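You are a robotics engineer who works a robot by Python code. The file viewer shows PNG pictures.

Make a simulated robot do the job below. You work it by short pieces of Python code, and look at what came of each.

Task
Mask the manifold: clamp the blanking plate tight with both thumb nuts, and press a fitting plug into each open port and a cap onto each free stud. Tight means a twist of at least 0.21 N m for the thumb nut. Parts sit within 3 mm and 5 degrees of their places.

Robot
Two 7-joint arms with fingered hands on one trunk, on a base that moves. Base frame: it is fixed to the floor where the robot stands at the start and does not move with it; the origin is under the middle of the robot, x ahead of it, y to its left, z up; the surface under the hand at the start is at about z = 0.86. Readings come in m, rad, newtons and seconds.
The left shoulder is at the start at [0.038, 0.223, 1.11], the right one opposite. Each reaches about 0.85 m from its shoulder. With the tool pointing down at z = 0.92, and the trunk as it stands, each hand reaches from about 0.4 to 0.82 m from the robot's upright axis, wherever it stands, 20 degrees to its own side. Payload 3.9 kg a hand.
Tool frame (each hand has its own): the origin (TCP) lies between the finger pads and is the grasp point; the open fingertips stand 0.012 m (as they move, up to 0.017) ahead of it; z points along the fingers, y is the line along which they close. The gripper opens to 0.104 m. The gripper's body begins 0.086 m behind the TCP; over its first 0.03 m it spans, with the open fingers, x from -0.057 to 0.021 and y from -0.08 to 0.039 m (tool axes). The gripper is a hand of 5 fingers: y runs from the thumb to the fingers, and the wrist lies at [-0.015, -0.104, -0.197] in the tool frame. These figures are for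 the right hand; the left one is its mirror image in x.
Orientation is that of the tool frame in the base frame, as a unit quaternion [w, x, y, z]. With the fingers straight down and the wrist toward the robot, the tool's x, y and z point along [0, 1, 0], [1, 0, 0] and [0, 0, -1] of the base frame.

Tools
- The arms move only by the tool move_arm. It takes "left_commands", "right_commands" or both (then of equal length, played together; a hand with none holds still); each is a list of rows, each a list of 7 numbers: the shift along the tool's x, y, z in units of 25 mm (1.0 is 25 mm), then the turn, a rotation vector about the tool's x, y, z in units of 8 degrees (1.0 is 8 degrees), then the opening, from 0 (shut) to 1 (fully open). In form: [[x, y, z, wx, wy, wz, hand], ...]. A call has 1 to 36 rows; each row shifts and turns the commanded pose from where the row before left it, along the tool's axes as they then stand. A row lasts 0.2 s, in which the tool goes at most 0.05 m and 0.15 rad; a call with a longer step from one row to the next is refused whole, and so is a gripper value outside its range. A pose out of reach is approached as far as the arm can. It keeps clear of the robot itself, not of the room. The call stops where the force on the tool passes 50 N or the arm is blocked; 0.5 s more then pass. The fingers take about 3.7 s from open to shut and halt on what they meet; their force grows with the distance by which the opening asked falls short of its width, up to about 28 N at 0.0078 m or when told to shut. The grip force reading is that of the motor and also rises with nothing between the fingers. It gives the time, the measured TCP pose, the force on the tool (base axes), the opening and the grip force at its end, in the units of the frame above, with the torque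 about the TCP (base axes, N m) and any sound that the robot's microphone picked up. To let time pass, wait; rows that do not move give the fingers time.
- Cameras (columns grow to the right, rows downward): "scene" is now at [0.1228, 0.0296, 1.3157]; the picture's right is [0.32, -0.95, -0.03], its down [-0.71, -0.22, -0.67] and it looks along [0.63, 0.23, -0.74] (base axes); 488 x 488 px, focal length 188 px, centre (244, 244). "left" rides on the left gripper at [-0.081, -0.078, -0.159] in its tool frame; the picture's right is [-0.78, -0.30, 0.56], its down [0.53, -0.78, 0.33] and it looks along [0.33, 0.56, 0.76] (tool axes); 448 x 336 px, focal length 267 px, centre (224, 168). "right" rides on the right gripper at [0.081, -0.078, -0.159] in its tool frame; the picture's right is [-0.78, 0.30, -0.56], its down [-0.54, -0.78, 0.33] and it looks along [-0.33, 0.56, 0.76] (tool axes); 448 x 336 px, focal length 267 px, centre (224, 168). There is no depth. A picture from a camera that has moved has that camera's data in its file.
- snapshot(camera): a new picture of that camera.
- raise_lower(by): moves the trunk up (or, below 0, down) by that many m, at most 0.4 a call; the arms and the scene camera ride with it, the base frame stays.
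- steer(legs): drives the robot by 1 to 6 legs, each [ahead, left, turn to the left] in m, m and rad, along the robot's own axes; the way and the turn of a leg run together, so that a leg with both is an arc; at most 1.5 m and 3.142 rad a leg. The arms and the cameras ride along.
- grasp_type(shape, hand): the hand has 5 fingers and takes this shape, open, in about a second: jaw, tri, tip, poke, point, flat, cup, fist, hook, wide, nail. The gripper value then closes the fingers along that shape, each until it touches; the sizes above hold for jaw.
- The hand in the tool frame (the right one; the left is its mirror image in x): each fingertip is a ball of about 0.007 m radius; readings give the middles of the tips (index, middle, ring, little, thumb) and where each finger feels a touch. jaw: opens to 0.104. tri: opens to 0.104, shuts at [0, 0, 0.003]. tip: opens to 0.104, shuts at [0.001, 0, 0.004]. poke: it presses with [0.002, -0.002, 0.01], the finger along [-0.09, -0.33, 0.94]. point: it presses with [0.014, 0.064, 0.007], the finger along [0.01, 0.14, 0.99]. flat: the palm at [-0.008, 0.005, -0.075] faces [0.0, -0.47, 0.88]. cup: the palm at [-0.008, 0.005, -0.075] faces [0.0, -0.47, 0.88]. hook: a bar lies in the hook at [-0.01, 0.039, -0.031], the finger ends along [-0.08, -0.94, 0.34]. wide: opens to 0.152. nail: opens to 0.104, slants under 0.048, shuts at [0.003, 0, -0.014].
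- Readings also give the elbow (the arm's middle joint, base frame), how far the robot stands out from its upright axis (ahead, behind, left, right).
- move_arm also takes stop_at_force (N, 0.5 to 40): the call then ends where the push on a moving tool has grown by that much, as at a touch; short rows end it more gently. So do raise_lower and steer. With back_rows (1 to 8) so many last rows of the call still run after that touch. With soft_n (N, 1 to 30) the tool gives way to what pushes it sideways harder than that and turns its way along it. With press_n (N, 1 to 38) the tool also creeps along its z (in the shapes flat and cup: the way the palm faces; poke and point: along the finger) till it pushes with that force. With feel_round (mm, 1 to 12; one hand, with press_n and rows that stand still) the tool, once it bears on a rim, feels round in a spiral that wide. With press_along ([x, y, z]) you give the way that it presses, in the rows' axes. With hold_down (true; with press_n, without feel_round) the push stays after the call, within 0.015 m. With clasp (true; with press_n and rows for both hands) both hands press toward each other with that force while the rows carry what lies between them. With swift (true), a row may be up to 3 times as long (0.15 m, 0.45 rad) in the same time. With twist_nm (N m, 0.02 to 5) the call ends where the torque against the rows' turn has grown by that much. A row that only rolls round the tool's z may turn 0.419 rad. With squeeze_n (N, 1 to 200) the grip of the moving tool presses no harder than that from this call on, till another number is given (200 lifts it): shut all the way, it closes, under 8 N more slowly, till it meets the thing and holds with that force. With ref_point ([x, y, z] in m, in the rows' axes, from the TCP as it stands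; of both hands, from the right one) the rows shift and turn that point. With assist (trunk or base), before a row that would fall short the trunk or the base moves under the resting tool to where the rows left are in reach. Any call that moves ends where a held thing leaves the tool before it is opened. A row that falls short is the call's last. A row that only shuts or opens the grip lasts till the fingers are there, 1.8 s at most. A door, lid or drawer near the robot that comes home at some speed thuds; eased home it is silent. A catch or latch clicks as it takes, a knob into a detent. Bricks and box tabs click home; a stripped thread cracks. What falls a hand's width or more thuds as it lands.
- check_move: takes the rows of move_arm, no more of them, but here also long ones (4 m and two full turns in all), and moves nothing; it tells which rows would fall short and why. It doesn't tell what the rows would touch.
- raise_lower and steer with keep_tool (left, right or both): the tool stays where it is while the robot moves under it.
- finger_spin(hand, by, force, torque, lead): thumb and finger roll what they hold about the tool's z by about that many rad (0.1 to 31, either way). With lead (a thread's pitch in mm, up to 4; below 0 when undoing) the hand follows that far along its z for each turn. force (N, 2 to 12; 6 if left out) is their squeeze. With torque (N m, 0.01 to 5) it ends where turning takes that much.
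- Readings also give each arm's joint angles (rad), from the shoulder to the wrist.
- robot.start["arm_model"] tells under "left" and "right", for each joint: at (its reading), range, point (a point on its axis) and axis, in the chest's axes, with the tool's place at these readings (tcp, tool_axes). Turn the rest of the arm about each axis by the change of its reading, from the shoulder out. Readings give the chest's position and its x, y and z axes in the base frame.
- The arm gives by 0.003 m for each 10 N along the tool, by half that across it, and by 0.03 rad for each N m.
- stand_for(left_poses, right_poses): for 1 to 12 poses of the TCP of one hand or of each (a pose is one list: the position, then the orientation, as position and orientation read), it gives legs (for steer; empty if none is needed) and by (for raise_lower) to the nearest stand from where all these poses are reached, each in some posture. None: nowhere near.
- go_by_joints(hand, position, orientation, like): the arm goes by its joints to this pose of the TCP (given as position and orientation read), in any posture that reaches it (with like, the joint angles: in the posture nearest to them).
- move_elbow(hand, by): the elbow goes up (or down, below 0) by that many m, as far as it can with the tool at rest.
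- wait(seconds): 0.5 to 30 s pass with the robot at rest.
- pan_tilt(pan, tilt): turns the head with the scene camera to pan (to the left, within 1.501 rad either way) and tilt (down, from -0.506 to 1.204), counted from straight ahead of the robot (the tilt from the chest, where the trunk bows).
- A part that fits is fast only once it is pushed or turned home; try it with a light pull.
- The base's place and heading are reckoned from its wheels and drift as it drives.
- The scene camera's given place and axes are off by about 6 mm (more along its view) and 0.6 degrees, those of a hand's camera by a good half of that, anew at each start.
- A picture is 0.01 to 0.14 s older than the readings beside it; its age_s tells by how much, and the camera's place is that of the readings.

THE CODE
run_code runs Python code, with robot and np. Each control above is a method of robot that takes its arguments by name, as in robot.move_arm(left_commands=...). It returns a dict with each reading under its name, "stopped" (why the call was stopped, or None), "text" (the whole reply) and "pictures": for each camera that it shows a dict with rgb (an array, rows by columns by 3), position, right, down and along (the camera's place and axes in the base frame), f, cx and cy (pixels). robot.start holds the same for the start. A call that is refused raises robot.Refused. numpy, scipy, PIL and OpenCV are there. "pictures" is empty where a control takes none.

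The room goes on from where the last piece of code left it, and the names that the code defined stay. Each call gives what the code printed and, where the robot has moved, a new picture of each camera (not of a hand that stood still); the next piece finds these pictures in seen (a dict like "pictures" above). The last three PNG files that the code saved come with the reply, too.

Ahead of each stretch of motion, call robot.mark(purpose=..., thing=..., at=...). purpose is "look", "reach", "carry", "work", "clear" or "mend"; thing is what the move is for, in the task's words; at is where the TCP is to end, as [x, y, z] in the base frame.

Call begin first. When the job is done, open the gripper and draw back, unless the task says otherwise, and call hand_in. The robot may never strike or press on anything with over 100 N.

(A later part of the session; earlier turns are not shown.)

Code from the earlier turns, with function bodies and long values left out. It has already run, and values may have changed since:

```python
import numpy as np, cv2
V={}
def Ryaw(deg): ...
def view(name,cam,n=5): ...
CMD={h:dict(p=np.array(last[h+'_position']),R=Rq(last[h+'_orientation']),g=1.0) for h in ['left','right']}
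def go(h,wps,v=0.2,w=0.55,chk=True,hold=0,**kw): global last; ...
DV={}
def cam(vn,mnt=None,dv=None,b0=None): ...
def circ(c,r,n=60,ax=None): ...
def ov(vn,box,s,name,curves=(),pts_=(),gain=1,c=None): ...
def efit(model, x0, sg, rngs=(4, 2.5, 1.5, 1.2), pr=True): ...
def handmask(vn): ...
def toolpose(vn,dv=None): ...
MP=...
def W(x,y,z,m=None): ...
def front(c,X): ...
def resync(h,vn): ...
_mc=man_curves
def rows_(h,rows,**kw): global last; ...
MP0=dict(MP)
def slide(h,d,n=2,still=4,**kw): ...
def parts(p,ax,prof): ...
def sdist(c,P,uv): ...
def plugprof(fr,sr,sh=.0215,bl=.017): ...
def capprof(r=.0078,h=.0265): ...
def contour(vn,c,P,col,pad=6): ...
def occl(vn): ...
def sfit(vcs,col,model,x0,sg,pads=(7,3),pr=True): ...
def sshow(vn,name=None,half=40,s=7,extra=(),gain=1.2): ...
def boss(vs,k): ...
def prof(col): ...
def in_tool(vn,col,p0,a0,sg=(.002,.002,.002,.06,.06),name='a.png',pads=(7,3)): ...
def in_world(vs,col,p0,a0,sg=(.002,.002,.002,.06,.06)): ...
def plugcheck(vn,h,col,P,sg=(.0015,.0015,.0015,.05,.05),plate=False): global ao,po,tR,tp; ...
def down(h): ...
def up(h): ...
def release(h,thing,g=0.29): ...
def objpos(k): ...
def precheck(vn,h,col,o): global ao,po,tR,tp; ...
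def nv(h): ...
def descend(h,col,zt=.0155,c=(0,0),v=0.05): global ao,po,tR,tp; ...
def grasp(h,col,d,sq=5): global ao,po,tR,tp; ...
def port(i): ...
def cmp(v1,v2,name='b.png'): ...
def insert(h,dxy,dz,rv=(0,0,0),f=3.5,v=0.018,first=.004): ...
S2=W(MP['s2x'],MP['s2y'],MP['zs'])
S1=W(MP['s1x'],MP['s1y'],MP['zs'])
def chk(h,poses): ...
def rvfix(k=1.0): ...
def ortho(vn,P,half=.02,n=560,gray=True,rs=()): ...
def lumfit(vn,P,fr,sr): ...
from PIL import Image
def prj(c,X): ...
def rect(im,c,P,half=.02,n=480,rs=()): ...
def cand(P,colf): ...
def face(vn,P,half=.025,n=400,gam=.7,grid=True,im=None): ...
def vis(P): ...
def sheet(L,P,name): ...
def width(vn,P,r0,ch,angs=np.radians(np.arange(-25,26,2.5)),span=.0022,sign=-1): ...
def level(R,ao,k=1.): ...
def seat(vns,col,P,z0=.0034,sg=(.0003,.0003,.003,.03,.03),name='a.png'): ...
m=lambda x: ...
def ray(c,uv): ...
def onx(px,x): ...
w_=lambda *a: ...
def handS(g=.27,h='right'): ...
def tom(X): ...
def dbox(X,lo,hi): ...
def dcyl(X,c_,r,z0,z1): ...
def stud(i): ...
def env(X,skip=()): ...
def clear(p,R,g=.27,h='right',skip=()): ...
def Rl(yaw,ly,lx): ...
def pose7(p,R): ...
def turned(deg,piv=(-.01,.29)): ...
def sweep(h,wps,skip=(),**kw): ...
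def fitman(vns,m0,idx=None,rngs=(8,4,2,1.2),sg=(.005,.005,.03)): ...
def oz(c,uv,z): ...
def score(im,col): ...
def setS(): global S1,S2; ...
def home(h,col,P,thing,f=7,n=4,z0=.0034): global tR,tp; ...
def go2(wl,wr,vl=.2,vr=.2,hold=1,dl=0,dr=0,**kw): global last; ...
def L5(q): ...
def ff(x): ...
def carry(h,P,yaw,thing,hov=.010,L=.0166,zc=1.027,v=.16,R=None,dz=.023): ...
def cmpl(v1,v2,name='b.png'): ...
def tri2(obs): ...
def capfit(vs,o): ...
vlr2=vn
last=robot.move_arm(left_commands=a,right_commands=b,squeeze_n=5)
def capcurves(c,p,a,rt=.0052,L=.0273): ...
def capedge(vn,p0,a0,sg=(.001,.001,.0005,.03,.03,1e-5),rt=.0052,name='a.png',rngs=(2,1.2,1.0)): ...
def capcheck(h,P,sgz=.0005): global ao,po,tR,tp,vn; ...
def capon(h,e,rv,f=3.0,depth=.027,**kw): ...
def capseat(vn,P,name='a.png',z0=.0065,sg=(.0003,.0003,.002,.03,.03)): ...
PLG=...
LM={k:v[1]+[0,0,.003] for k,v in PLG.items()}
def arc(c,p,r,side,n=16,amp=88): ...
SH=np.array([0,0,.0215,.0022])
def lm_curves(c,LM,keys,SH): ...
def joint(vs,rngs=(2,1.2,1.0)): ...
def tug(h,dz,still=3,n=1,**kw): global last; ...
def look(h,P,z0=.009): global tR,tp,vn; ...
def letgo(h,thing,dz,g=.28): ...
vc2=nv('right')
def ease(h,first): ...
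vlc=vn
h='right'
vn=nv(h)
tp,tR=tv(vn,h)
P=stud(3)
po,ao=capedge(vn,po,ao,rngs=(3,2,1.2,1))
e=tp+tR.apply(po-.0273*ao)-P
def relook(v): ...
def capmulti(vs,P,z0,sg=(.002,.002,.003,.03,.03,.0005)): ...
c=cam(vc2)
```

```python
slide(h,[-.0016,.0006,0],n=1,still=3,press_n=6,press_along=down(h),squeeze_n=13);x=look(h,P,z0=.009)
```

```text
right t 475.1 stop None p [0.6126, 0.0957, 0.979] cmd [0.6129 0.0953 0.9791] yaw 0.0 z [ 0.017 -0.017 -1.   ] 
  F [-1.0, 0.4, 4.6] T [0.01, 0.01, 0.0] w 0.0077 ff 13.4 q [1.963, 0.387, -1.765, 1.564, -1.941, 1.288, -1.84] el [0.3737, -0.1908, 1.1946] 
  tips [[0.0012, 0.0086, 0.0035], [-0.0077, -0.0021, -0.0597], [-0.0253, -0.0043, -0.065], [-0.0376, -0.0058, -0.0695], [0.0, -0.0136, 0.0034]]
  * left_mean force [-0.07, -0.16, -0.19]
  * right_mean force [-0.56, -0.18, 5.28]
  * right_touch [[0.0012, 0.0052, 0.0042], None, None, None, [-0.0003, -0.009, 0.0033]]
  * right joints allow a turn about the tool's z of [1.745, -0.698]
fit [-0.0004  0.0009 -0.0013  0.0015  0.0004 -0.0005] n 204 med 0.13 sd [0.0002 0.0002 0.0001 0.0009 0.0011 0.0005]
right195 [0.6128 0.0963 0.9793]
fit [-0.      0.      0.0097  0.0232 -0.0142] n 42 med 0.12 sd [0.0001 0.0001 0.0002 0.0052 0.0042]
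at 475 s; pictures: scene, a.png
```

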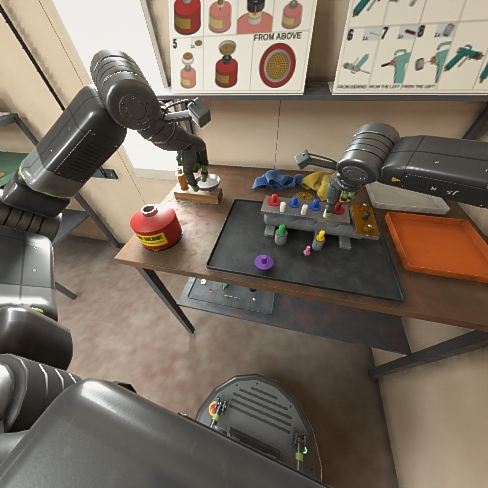

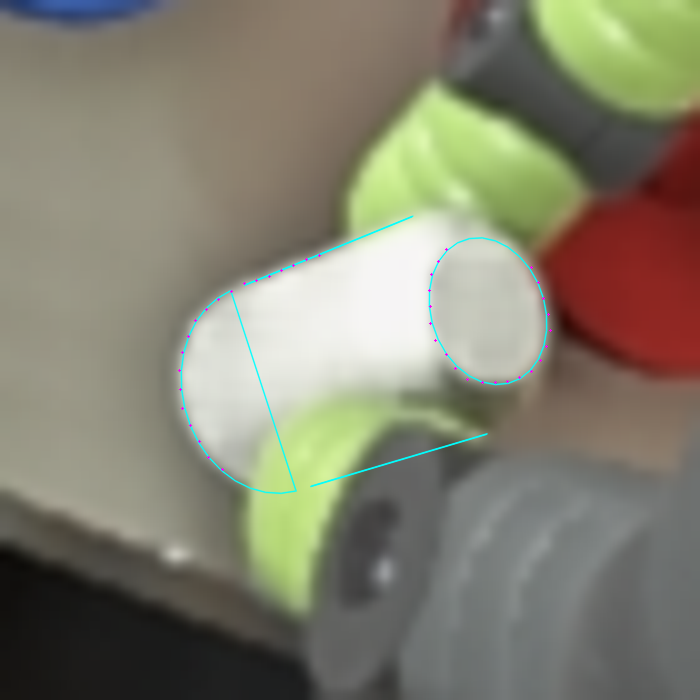

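```python
MP['t3']=.11475;P=stud(3);capseat(vn,P,None,z0=.009,sg=(.0001,.0001,.003,.03,.03))
rows_(h,[[0]*7]*7,press_n=15,press_along=down(h),squeeze_n=13.5);snapd='snap' in str(last.get('heard'));Fz=last[h+'_force'][2];x=look(h,P,z0=.0085)
if snapd: ease(h,Fz*.0007);x=look(h,P,z0=x[2])
```

```text
fit [ 0.0001  0.0001  0.009   0.0168 -0.0223] n 42 med 0.13 sd [0.0001 0.0001 0.0002 0.0053 0.0044]
right t 476.9 stop None p [0.6127, 0.0957, 0.9745] cmd [0.6126 0.0957 0.979 ] yaw 0.0 z [ 0.023 -0.014 -1.   ] 
  F [-0.8, -1.6, 11.6] T [0.04, 0.04, -0.04] w 0.008 ff 13.4 q [1.955, 0.387, -1.77, 1.569, -1.955, 1.281, -1.827] el [0.3747, -0.1888, 1.1904] 
  tips [[0.0012, 0.0086, 0.0035], [-0.0077, -0.0021, -0.0597], [-0.0253, -0.0043, -0.065], [-0.0376, -0.0058, -0.0695], [0.0, -0.0136, 0.0034]]
  * left_mean force [-0.16, 0.05, -0.08]
  * right_mean force [-1.08, -0.46, 11.01]
  * right_touch [[0.0014, 0.0055, 0.004], None, None, None, [0.0, -0.0087, 0.0033]]
  * right joints allow a turn about the tool's z of [1.745, -0.873]
  * heard snap
fit [-0.0002 -0.0002 -0.0002 -0.0005  0.0002  0.0009] n 202 med 0.13 sd [0.0002 0.0002 0.0001 0.0009 0.0011 0.0005]
right196 [0.6121 0.0964 0.9748]
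fit [-0.0001 -0.0001  0.0075  0.0201 -0.0135] n 39 med 0.15 sd [0.0001 0.0001 0.0002 0.0064 0.0046]
tug 0.00812 t 478.4 p [0.6114, 0.095, 0.9763] F [0.9, -0.4, 2.6] mean [0.28, -0.22, 2.19] ff 10.0 heard None None [[0.001, 0.0068, 0.0045], None, None, None, [-0.0003, -0.0085, 0.0032]]
tug 0.0021395 t 479.8 p [0.6116, 0.0959, 0.9787] F [0.8, 0.4, -1.4] mean [1.24, -0.39, -0.47] ff 6.1 heard None None [[0.0009, 0.0056, 0.0045], None, None, None, [0.0005, -0.0088, 0.003]]
tug 0.0007 t 480.7 p [0.6116, 0.0958, 0.9789] F [1.1, -1.1, -0.8] mean [0.97, -0.45, -1.16] ff 5.6 heard None None [[0.0022, 0.0068, 0.0054], None, None, None, [0.0013, -0.0076, 0.003]]
fit [ 0.      0.0007 -0.0006  0.0004 -0.0005 -0.0015] n 202 med 0.12 sd [0.0002 0.0002 0.0001 0.0009 0.0012 0.0005]
right197 [0.6112 0.0958 0.977 ]
fit [-0.0001 -0.      0.0075  0.0229 -0.0135] n 42 med 0.12 sd [0.0001 0.0001 0.0002 0.0058 0.0043]
at 481 s; pictures: scene, a.png
```

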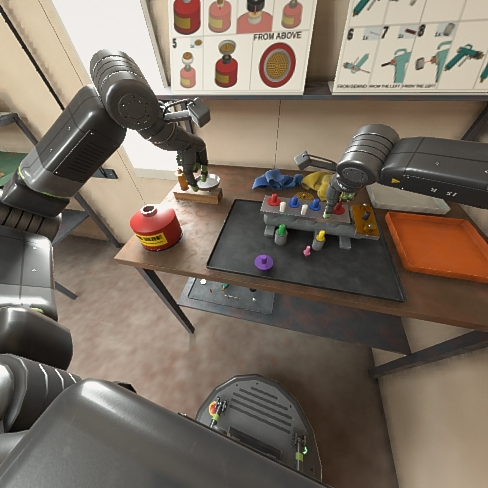

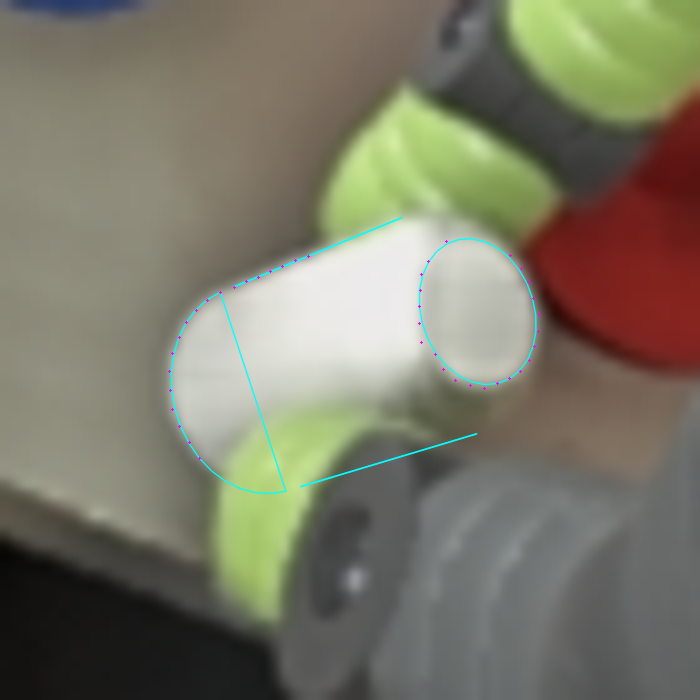

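```python
resync(h,vn);letgo(h,"first cap",0,.27);print(last.get('heard'));look(h,P,z0=.0075);resync(h,vn);vf0=vn
p0=CMD[h]['p'].copy();wps=[(p0+[0,0,.045],None,None),(np.array([.55,.04,1.07]),Ryaw(-25),.5)];sweep(h,wps,v=.15)
robot.mark(purpose="clear",thing="manifold",at=[.55,.04,1.07])
go(h,wps,v=.15,hold=1)
look(h,None);vf=vn;view('sceneF','scene')
ov(vf,(0,0,448,336),3,'a.png',gain=1.2)
Image.fromarray(np.vstack([ov(v,(100,150,488,330),4,None,gain=1.2) for v in('scene1','sceneF')])).save('b.png')
```

```text
right t 482.5 stop None p [0.6118, 0.0951, 0.9779] cmd [0.6114 0.0958 0.9779] yaw 0.2 z [ 0.013 -0.018 -1.   ] 
  F [0.4, 0.0, 0.4] T [-0.02, -0.01, -0.04] w 0.0293 ff 0.0 q [1.963, 0.389, -1.765, 1.571, -1.939, 1.292, -1.838] el [0.3763, -0.1927, 1.1942] 
  tips [[0.0, 0.0212, 0.0045], [-0.0088, -0.0044, -0.0485], [-0.0253, -0.0056, -0.057], [-0.0367, -0.0072, -0.0641], [-0.0001, -0.0221, 0.0035]]
  * left_mean force [-0.03, -0.16, 0.15]
  * right_mean force [0.08, 0.16, -0.21]
  * right joints allow a turn about the tool's z of [1.745, -0.698]
None
fit [-0.0007  0.0014 -0.0004  0.0005  0.0002 -0.0006] n 201 med 0.13 sd [0.0002 0.0002 0.0001 0.0009 0.0011 0.0005]
right198 [0.6116 0.0958 0.9781]
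fit [-0.     -0.      0.0076  0.0145 -0.0152] n 73 med 0.24 sd [0.0001 0.0001 0.0002 0.0046 0.0044]
7 ['9 stud3', '10 stud3', '18 stud3', '28 plug4', '35 plug4', '43 plug4', '50 plug4', '58 plug4', '67 plug4', '78 plug4', '87 plug4', '99 plug4', '102 body', '104 body']
right t 484.3 stop None p [0.5495, 0.0401, 1.0698] cmd [0.55 0.04 1.07] yaw -25.1 z [ 0.005  0.003 -1.   ] 
  F [-0.2, 0.0, 0.0] T [0.04, -0.03, 0.02] w 0.0489 ff 0.1 q [2.168, 0.463, -1.702, 1.719, -1.766, 1.681, -1.468] el [0.3425, -0.216, 1.2496] 
  tips [[-0.0002, 0.0334, 0.0043], [-0.0092, -0.0032, -0.0471], [-0.0254, -0.0071, -0.056], [-0.0372, -0.0086, -0.0617], [0.0, -0.0331, 0.0029]]
  * right joints allow a turn about the tool's z of [1.571, -1.222]
fit [ 0.0008  0.0004 -0.0005 -0.0017 -0.     -0.0014] n 197 med 0.12 sd [0.0004 0.0004 0.0002 0.0011 0.0014 0.0008]
right199 [0.5499 0.0405 1.0704]
at 484 s; pictures: scene, right, a.png, b.png
```

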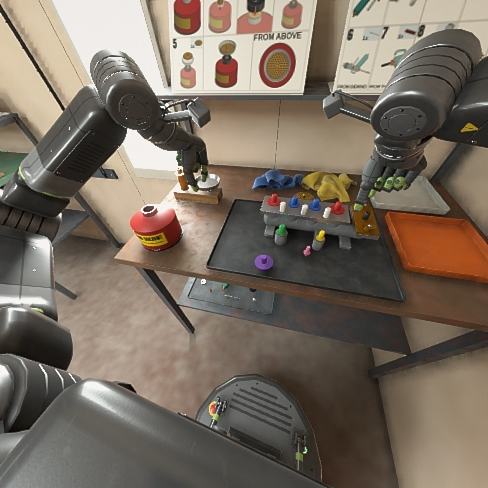

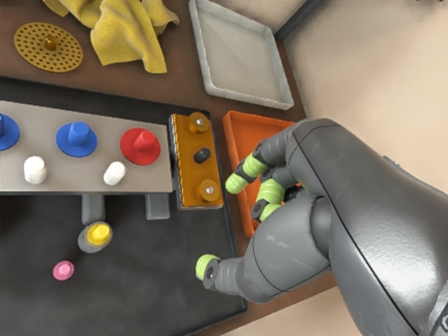

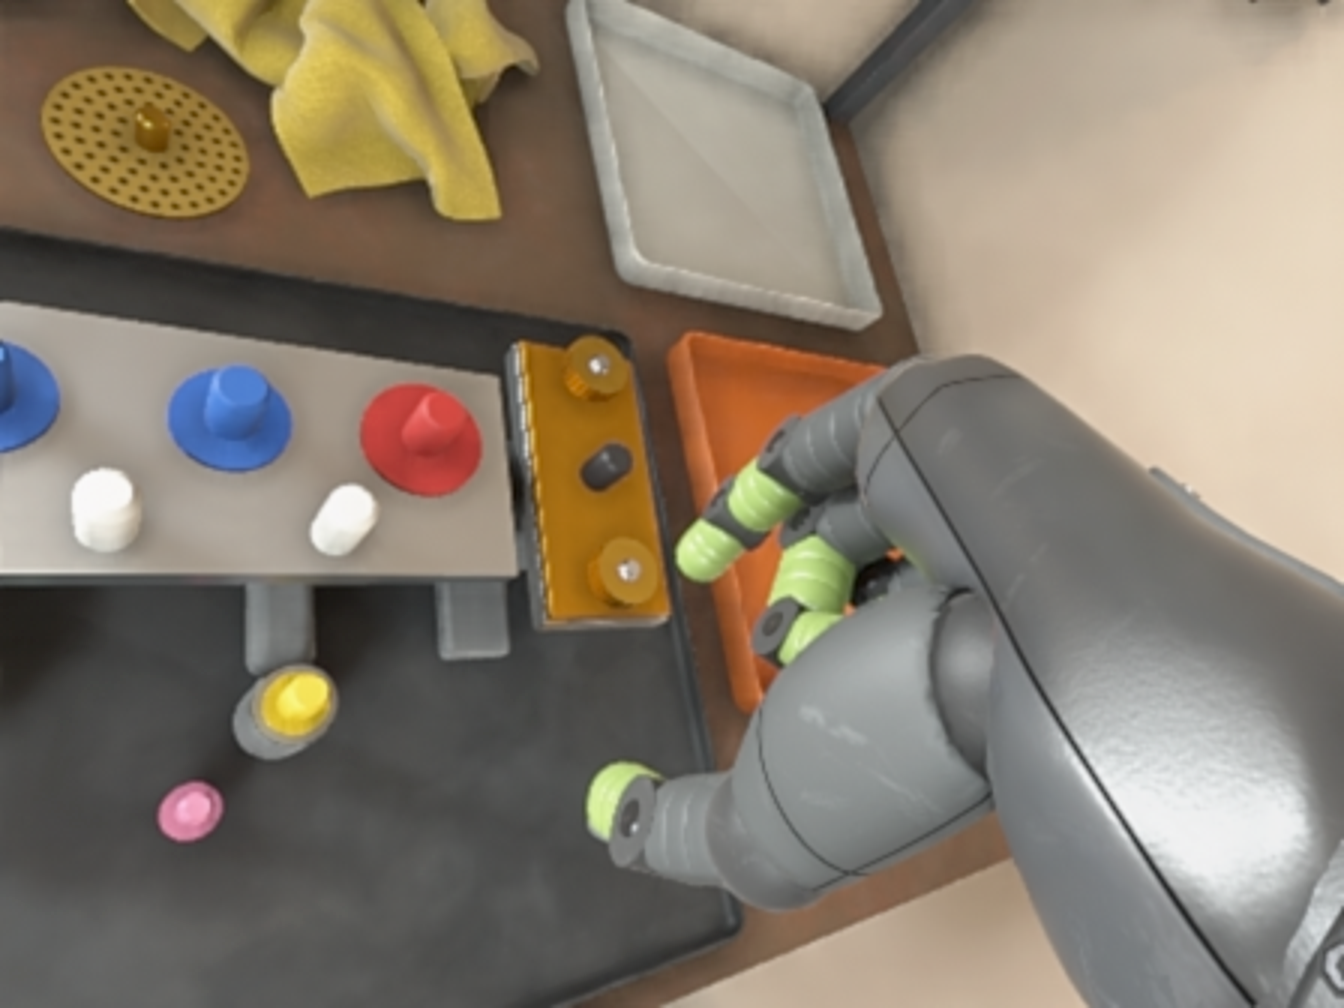

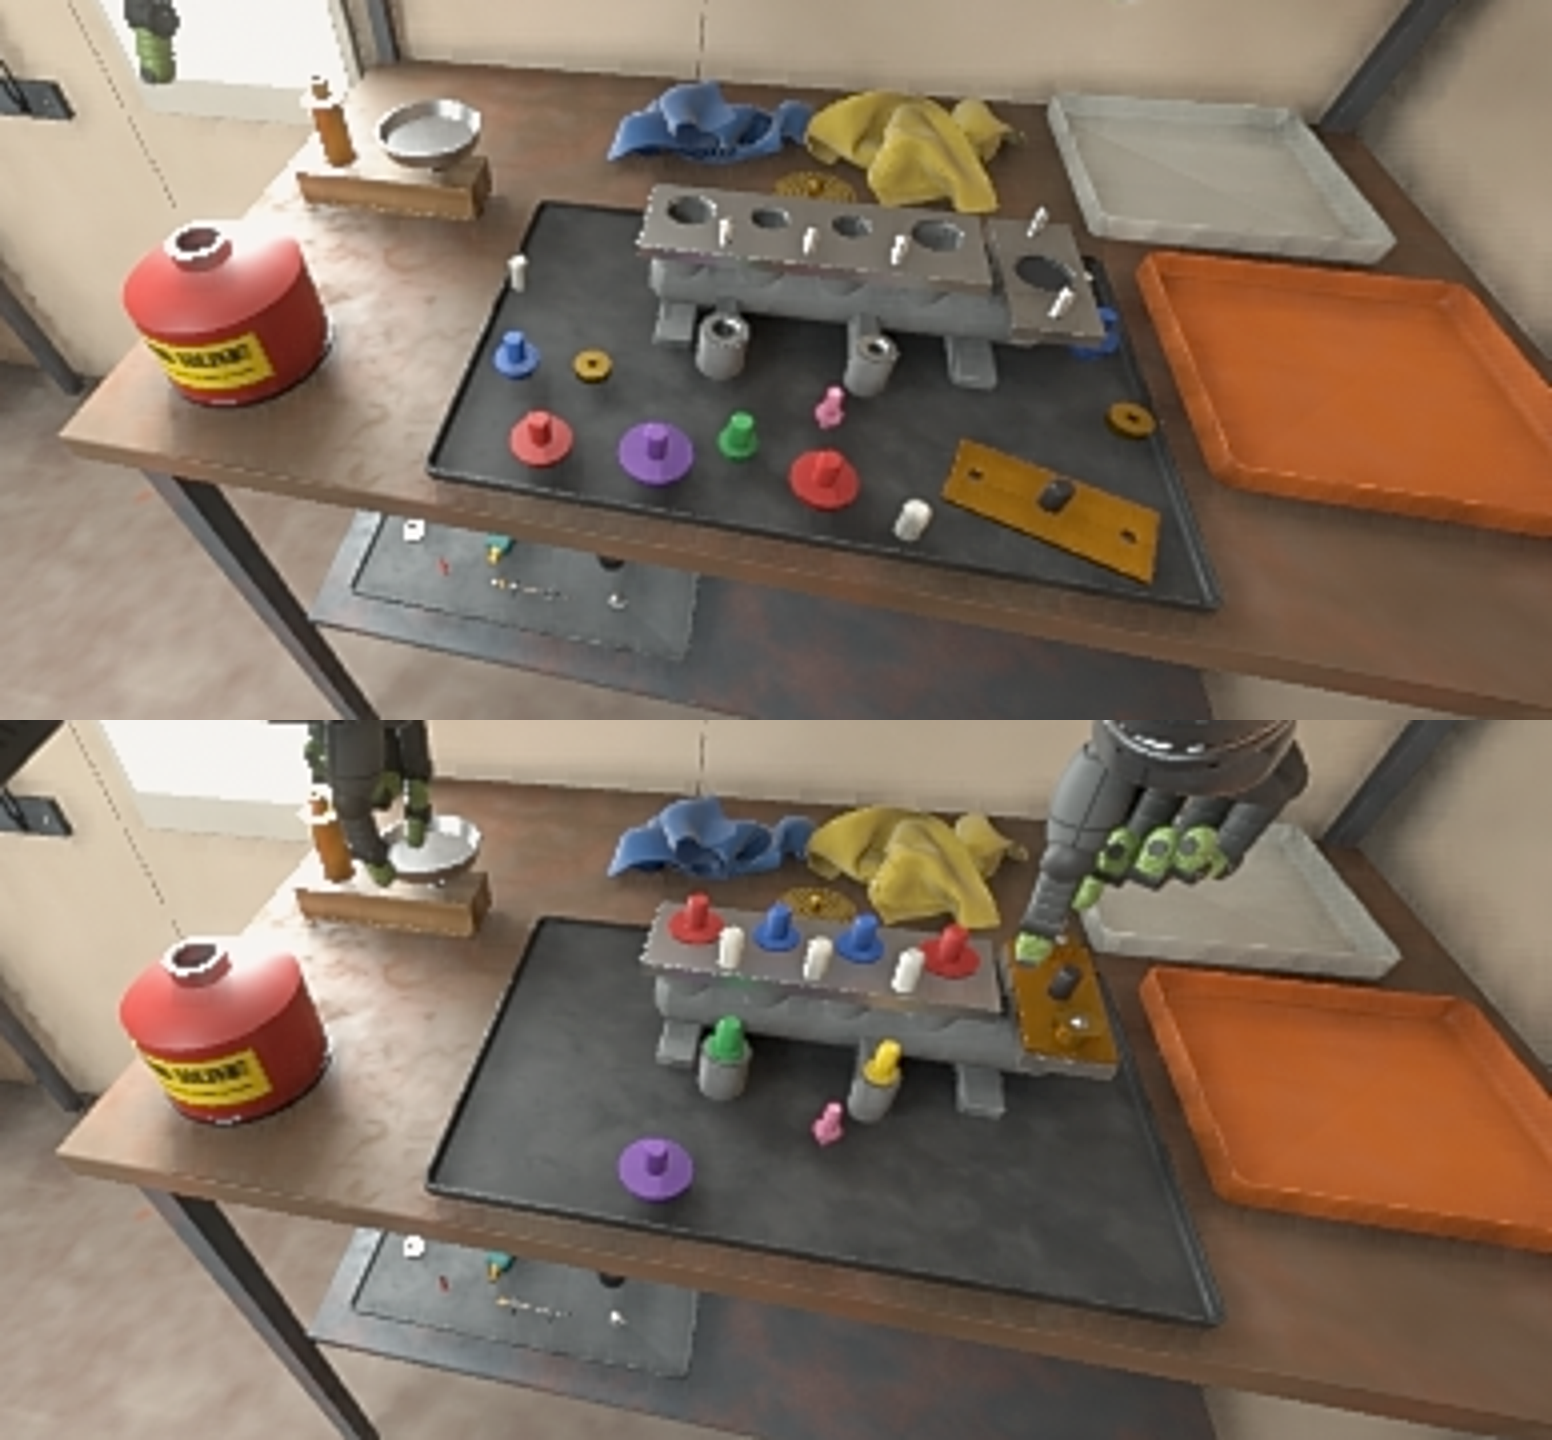

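```python
sg=(.001,.001,.003,.05,.05)
lows=[v for v in V if v.startswith('left') and v[4:].isdigit() and int(v[4:])>140 and toolpose(v)[0][0]<.45 and toolpose(v)[0][2]>.91];print(lows)
for v in lows: relook(v)
for k,vs in dict(p1=['right188','right185',vlr2],p2=['right198','right188',vlc],p3=['right198',vf,vlc],p4=[vf,vlc,'left176'],s1=['right188','right185',vlc]+lows,s2=['right188','right198',vf,vc2]).items():
    print(k,end=' ');x=seat(vs,PLG[k][0],{'p1':port(1),'p2':port(2),'p3':port(3),'p4':port(4),'s1':S1,'s2':S2}[k],sg=sg,name={'s1':'a.png','s2':'b.png'}.get(k));print('   top %.1f mm tilt %.1f deg'%(1e3*x[2],np.degrees(np.hypot(x[3],x[4]))))
capmulti([vf0,vf],stud(3),.0075);capmulti([vf0,vf,'right188'],stud(2),.0075);capmulti([vf0,'right188',vlc],stud(1),.0075)
print('manifold moved',W(0,.15,0)-W(0,.15,0,MP0),np.degrees(MP['th']-MP0['th']))
sfit([(v,cam(v)) for v in(vf,vf0,vc2)],'pink',lambda x:parts(x[:3],[x[3],x[4],1],prof('pink')),[*objpos('pink'),0,0],[.003,.003,.002,.1,.1]);print(objpos('pink'))
ov(vf,(150,100,250,220),8,'c.png',curves=_mc(MP,cam(vf))[:4]+_mc(MP,cam(vf))[17:23],gain=1.2);
```

```text
['left147']
fit [ 0.0005  0.      0.0001 -0.0001 -0.0016  0.004 ] n 60 med 0.21 sd [0.0005 0.0005 0.0004 0.002  0.002  0.0015]
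p1 sfit [-0.0002 -0.0007  0.0033  0.0038 -0.0074] n 501 med 0.12 sd [0.0001 0.     0.0001 0.0028 0.0035]
   top 3.3 mm tilt 0.5 deg
p2 sfit [-0.     -0.0009  0.0031  0.0083 -0.0031] n 413 med 0.18 sd [0.0001 0.     0.0001 0.0042 0.0038]
   top 3.1 mm tilt 0.5 deg
p3 sfit [-0.0001 -0.001   0.0032  0.005   0.0038] n 384 med 0.20 sd [0.0001 0.     0.0002 0.0051 0.0038]
   top 3.2 mm tilt 0.4 deg
p4 sfit [-0.0004 -0.0009  0.0034 -0.0061  0.0058] n 491 med 0.17 sd [0.0001 0.0001 0.0002 0.0034 0.0028]
   top 3.4 mm tilt 0.5 deg
s1 sfit [ 0.0002 -0.0004  0.0032  0.0114  0.0134] n 482 med 0.32 sd [0.     0.     0.0001 0.0062 0.0041]
   top 3.2 mm tilt 1.0 deg
s2 sfit [ 0.0006 -0.0006  0.0031 -0.0113  0.0204] n 352 med 0.27 sd [0.0001 0.0001 0.0001 0.0048 0.0046]
   top 3.1 mm tilt 1.3 deg
fit [ 0.     -0.0001  0.0076  0.0015 -0.0037  0.0282] n 135 med 0.13 sd [0.0002 0.0001 0.0003 0.0069 0.0061 0.0003]
fit [-0.0002 -0.      0.0077 -0.005  -0.0079  0.0278] n 190 med 0.15 sd [0.0001 0.0001 0.0001 0.0042 0.0031 0.0002]
fit [-0.0001 -0.0002  0.0077 -0.006  -0.0097  0.0278] n 186 med 0.25 sd [0.0001 0.     0.0001 0.0039 0.0025 0.0002]
manifold moved [-0.0079 -0.006   0.    ] -2.3108443608898352
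sfit [ 0.5293  0.1208  0.8815  0.0332 -0.014 ] n 227 med 0.23 sd [0.0001 0.0001 0.0002 0.0065 0.0056]
[0.5298 0.1194 0.8805]
at 484 s; pictures: a.png, b.png, c.png
```

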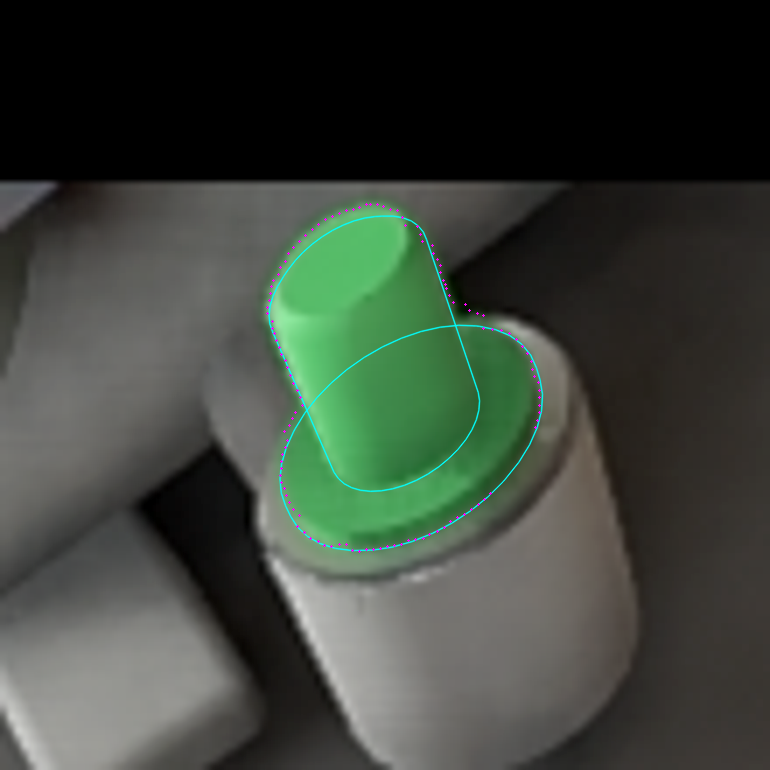

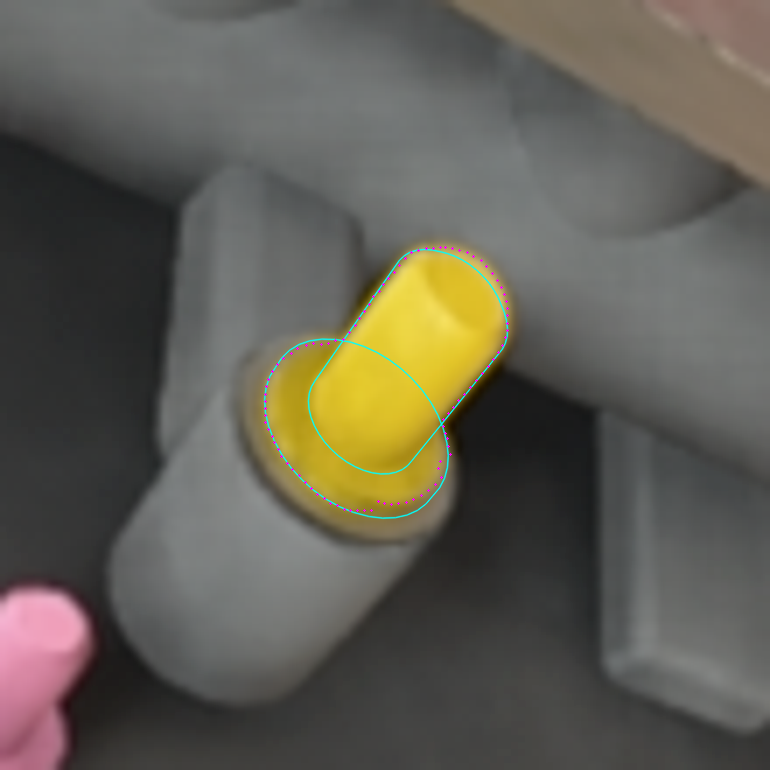

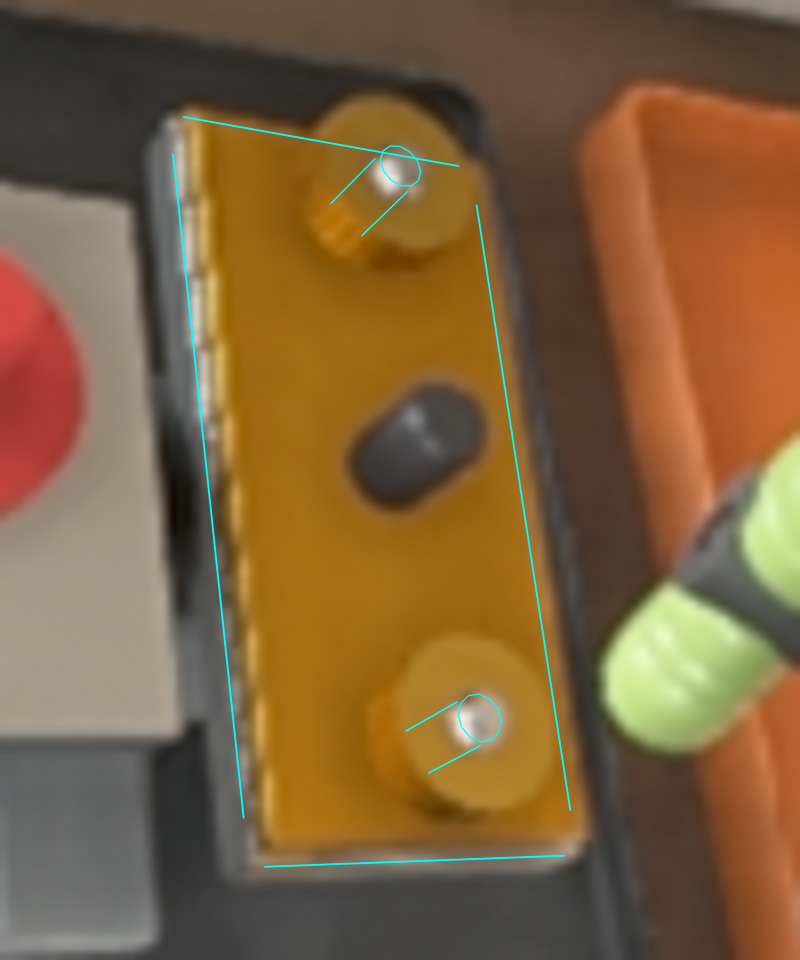

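Request:
hand_in()

```text
Handed in.
```

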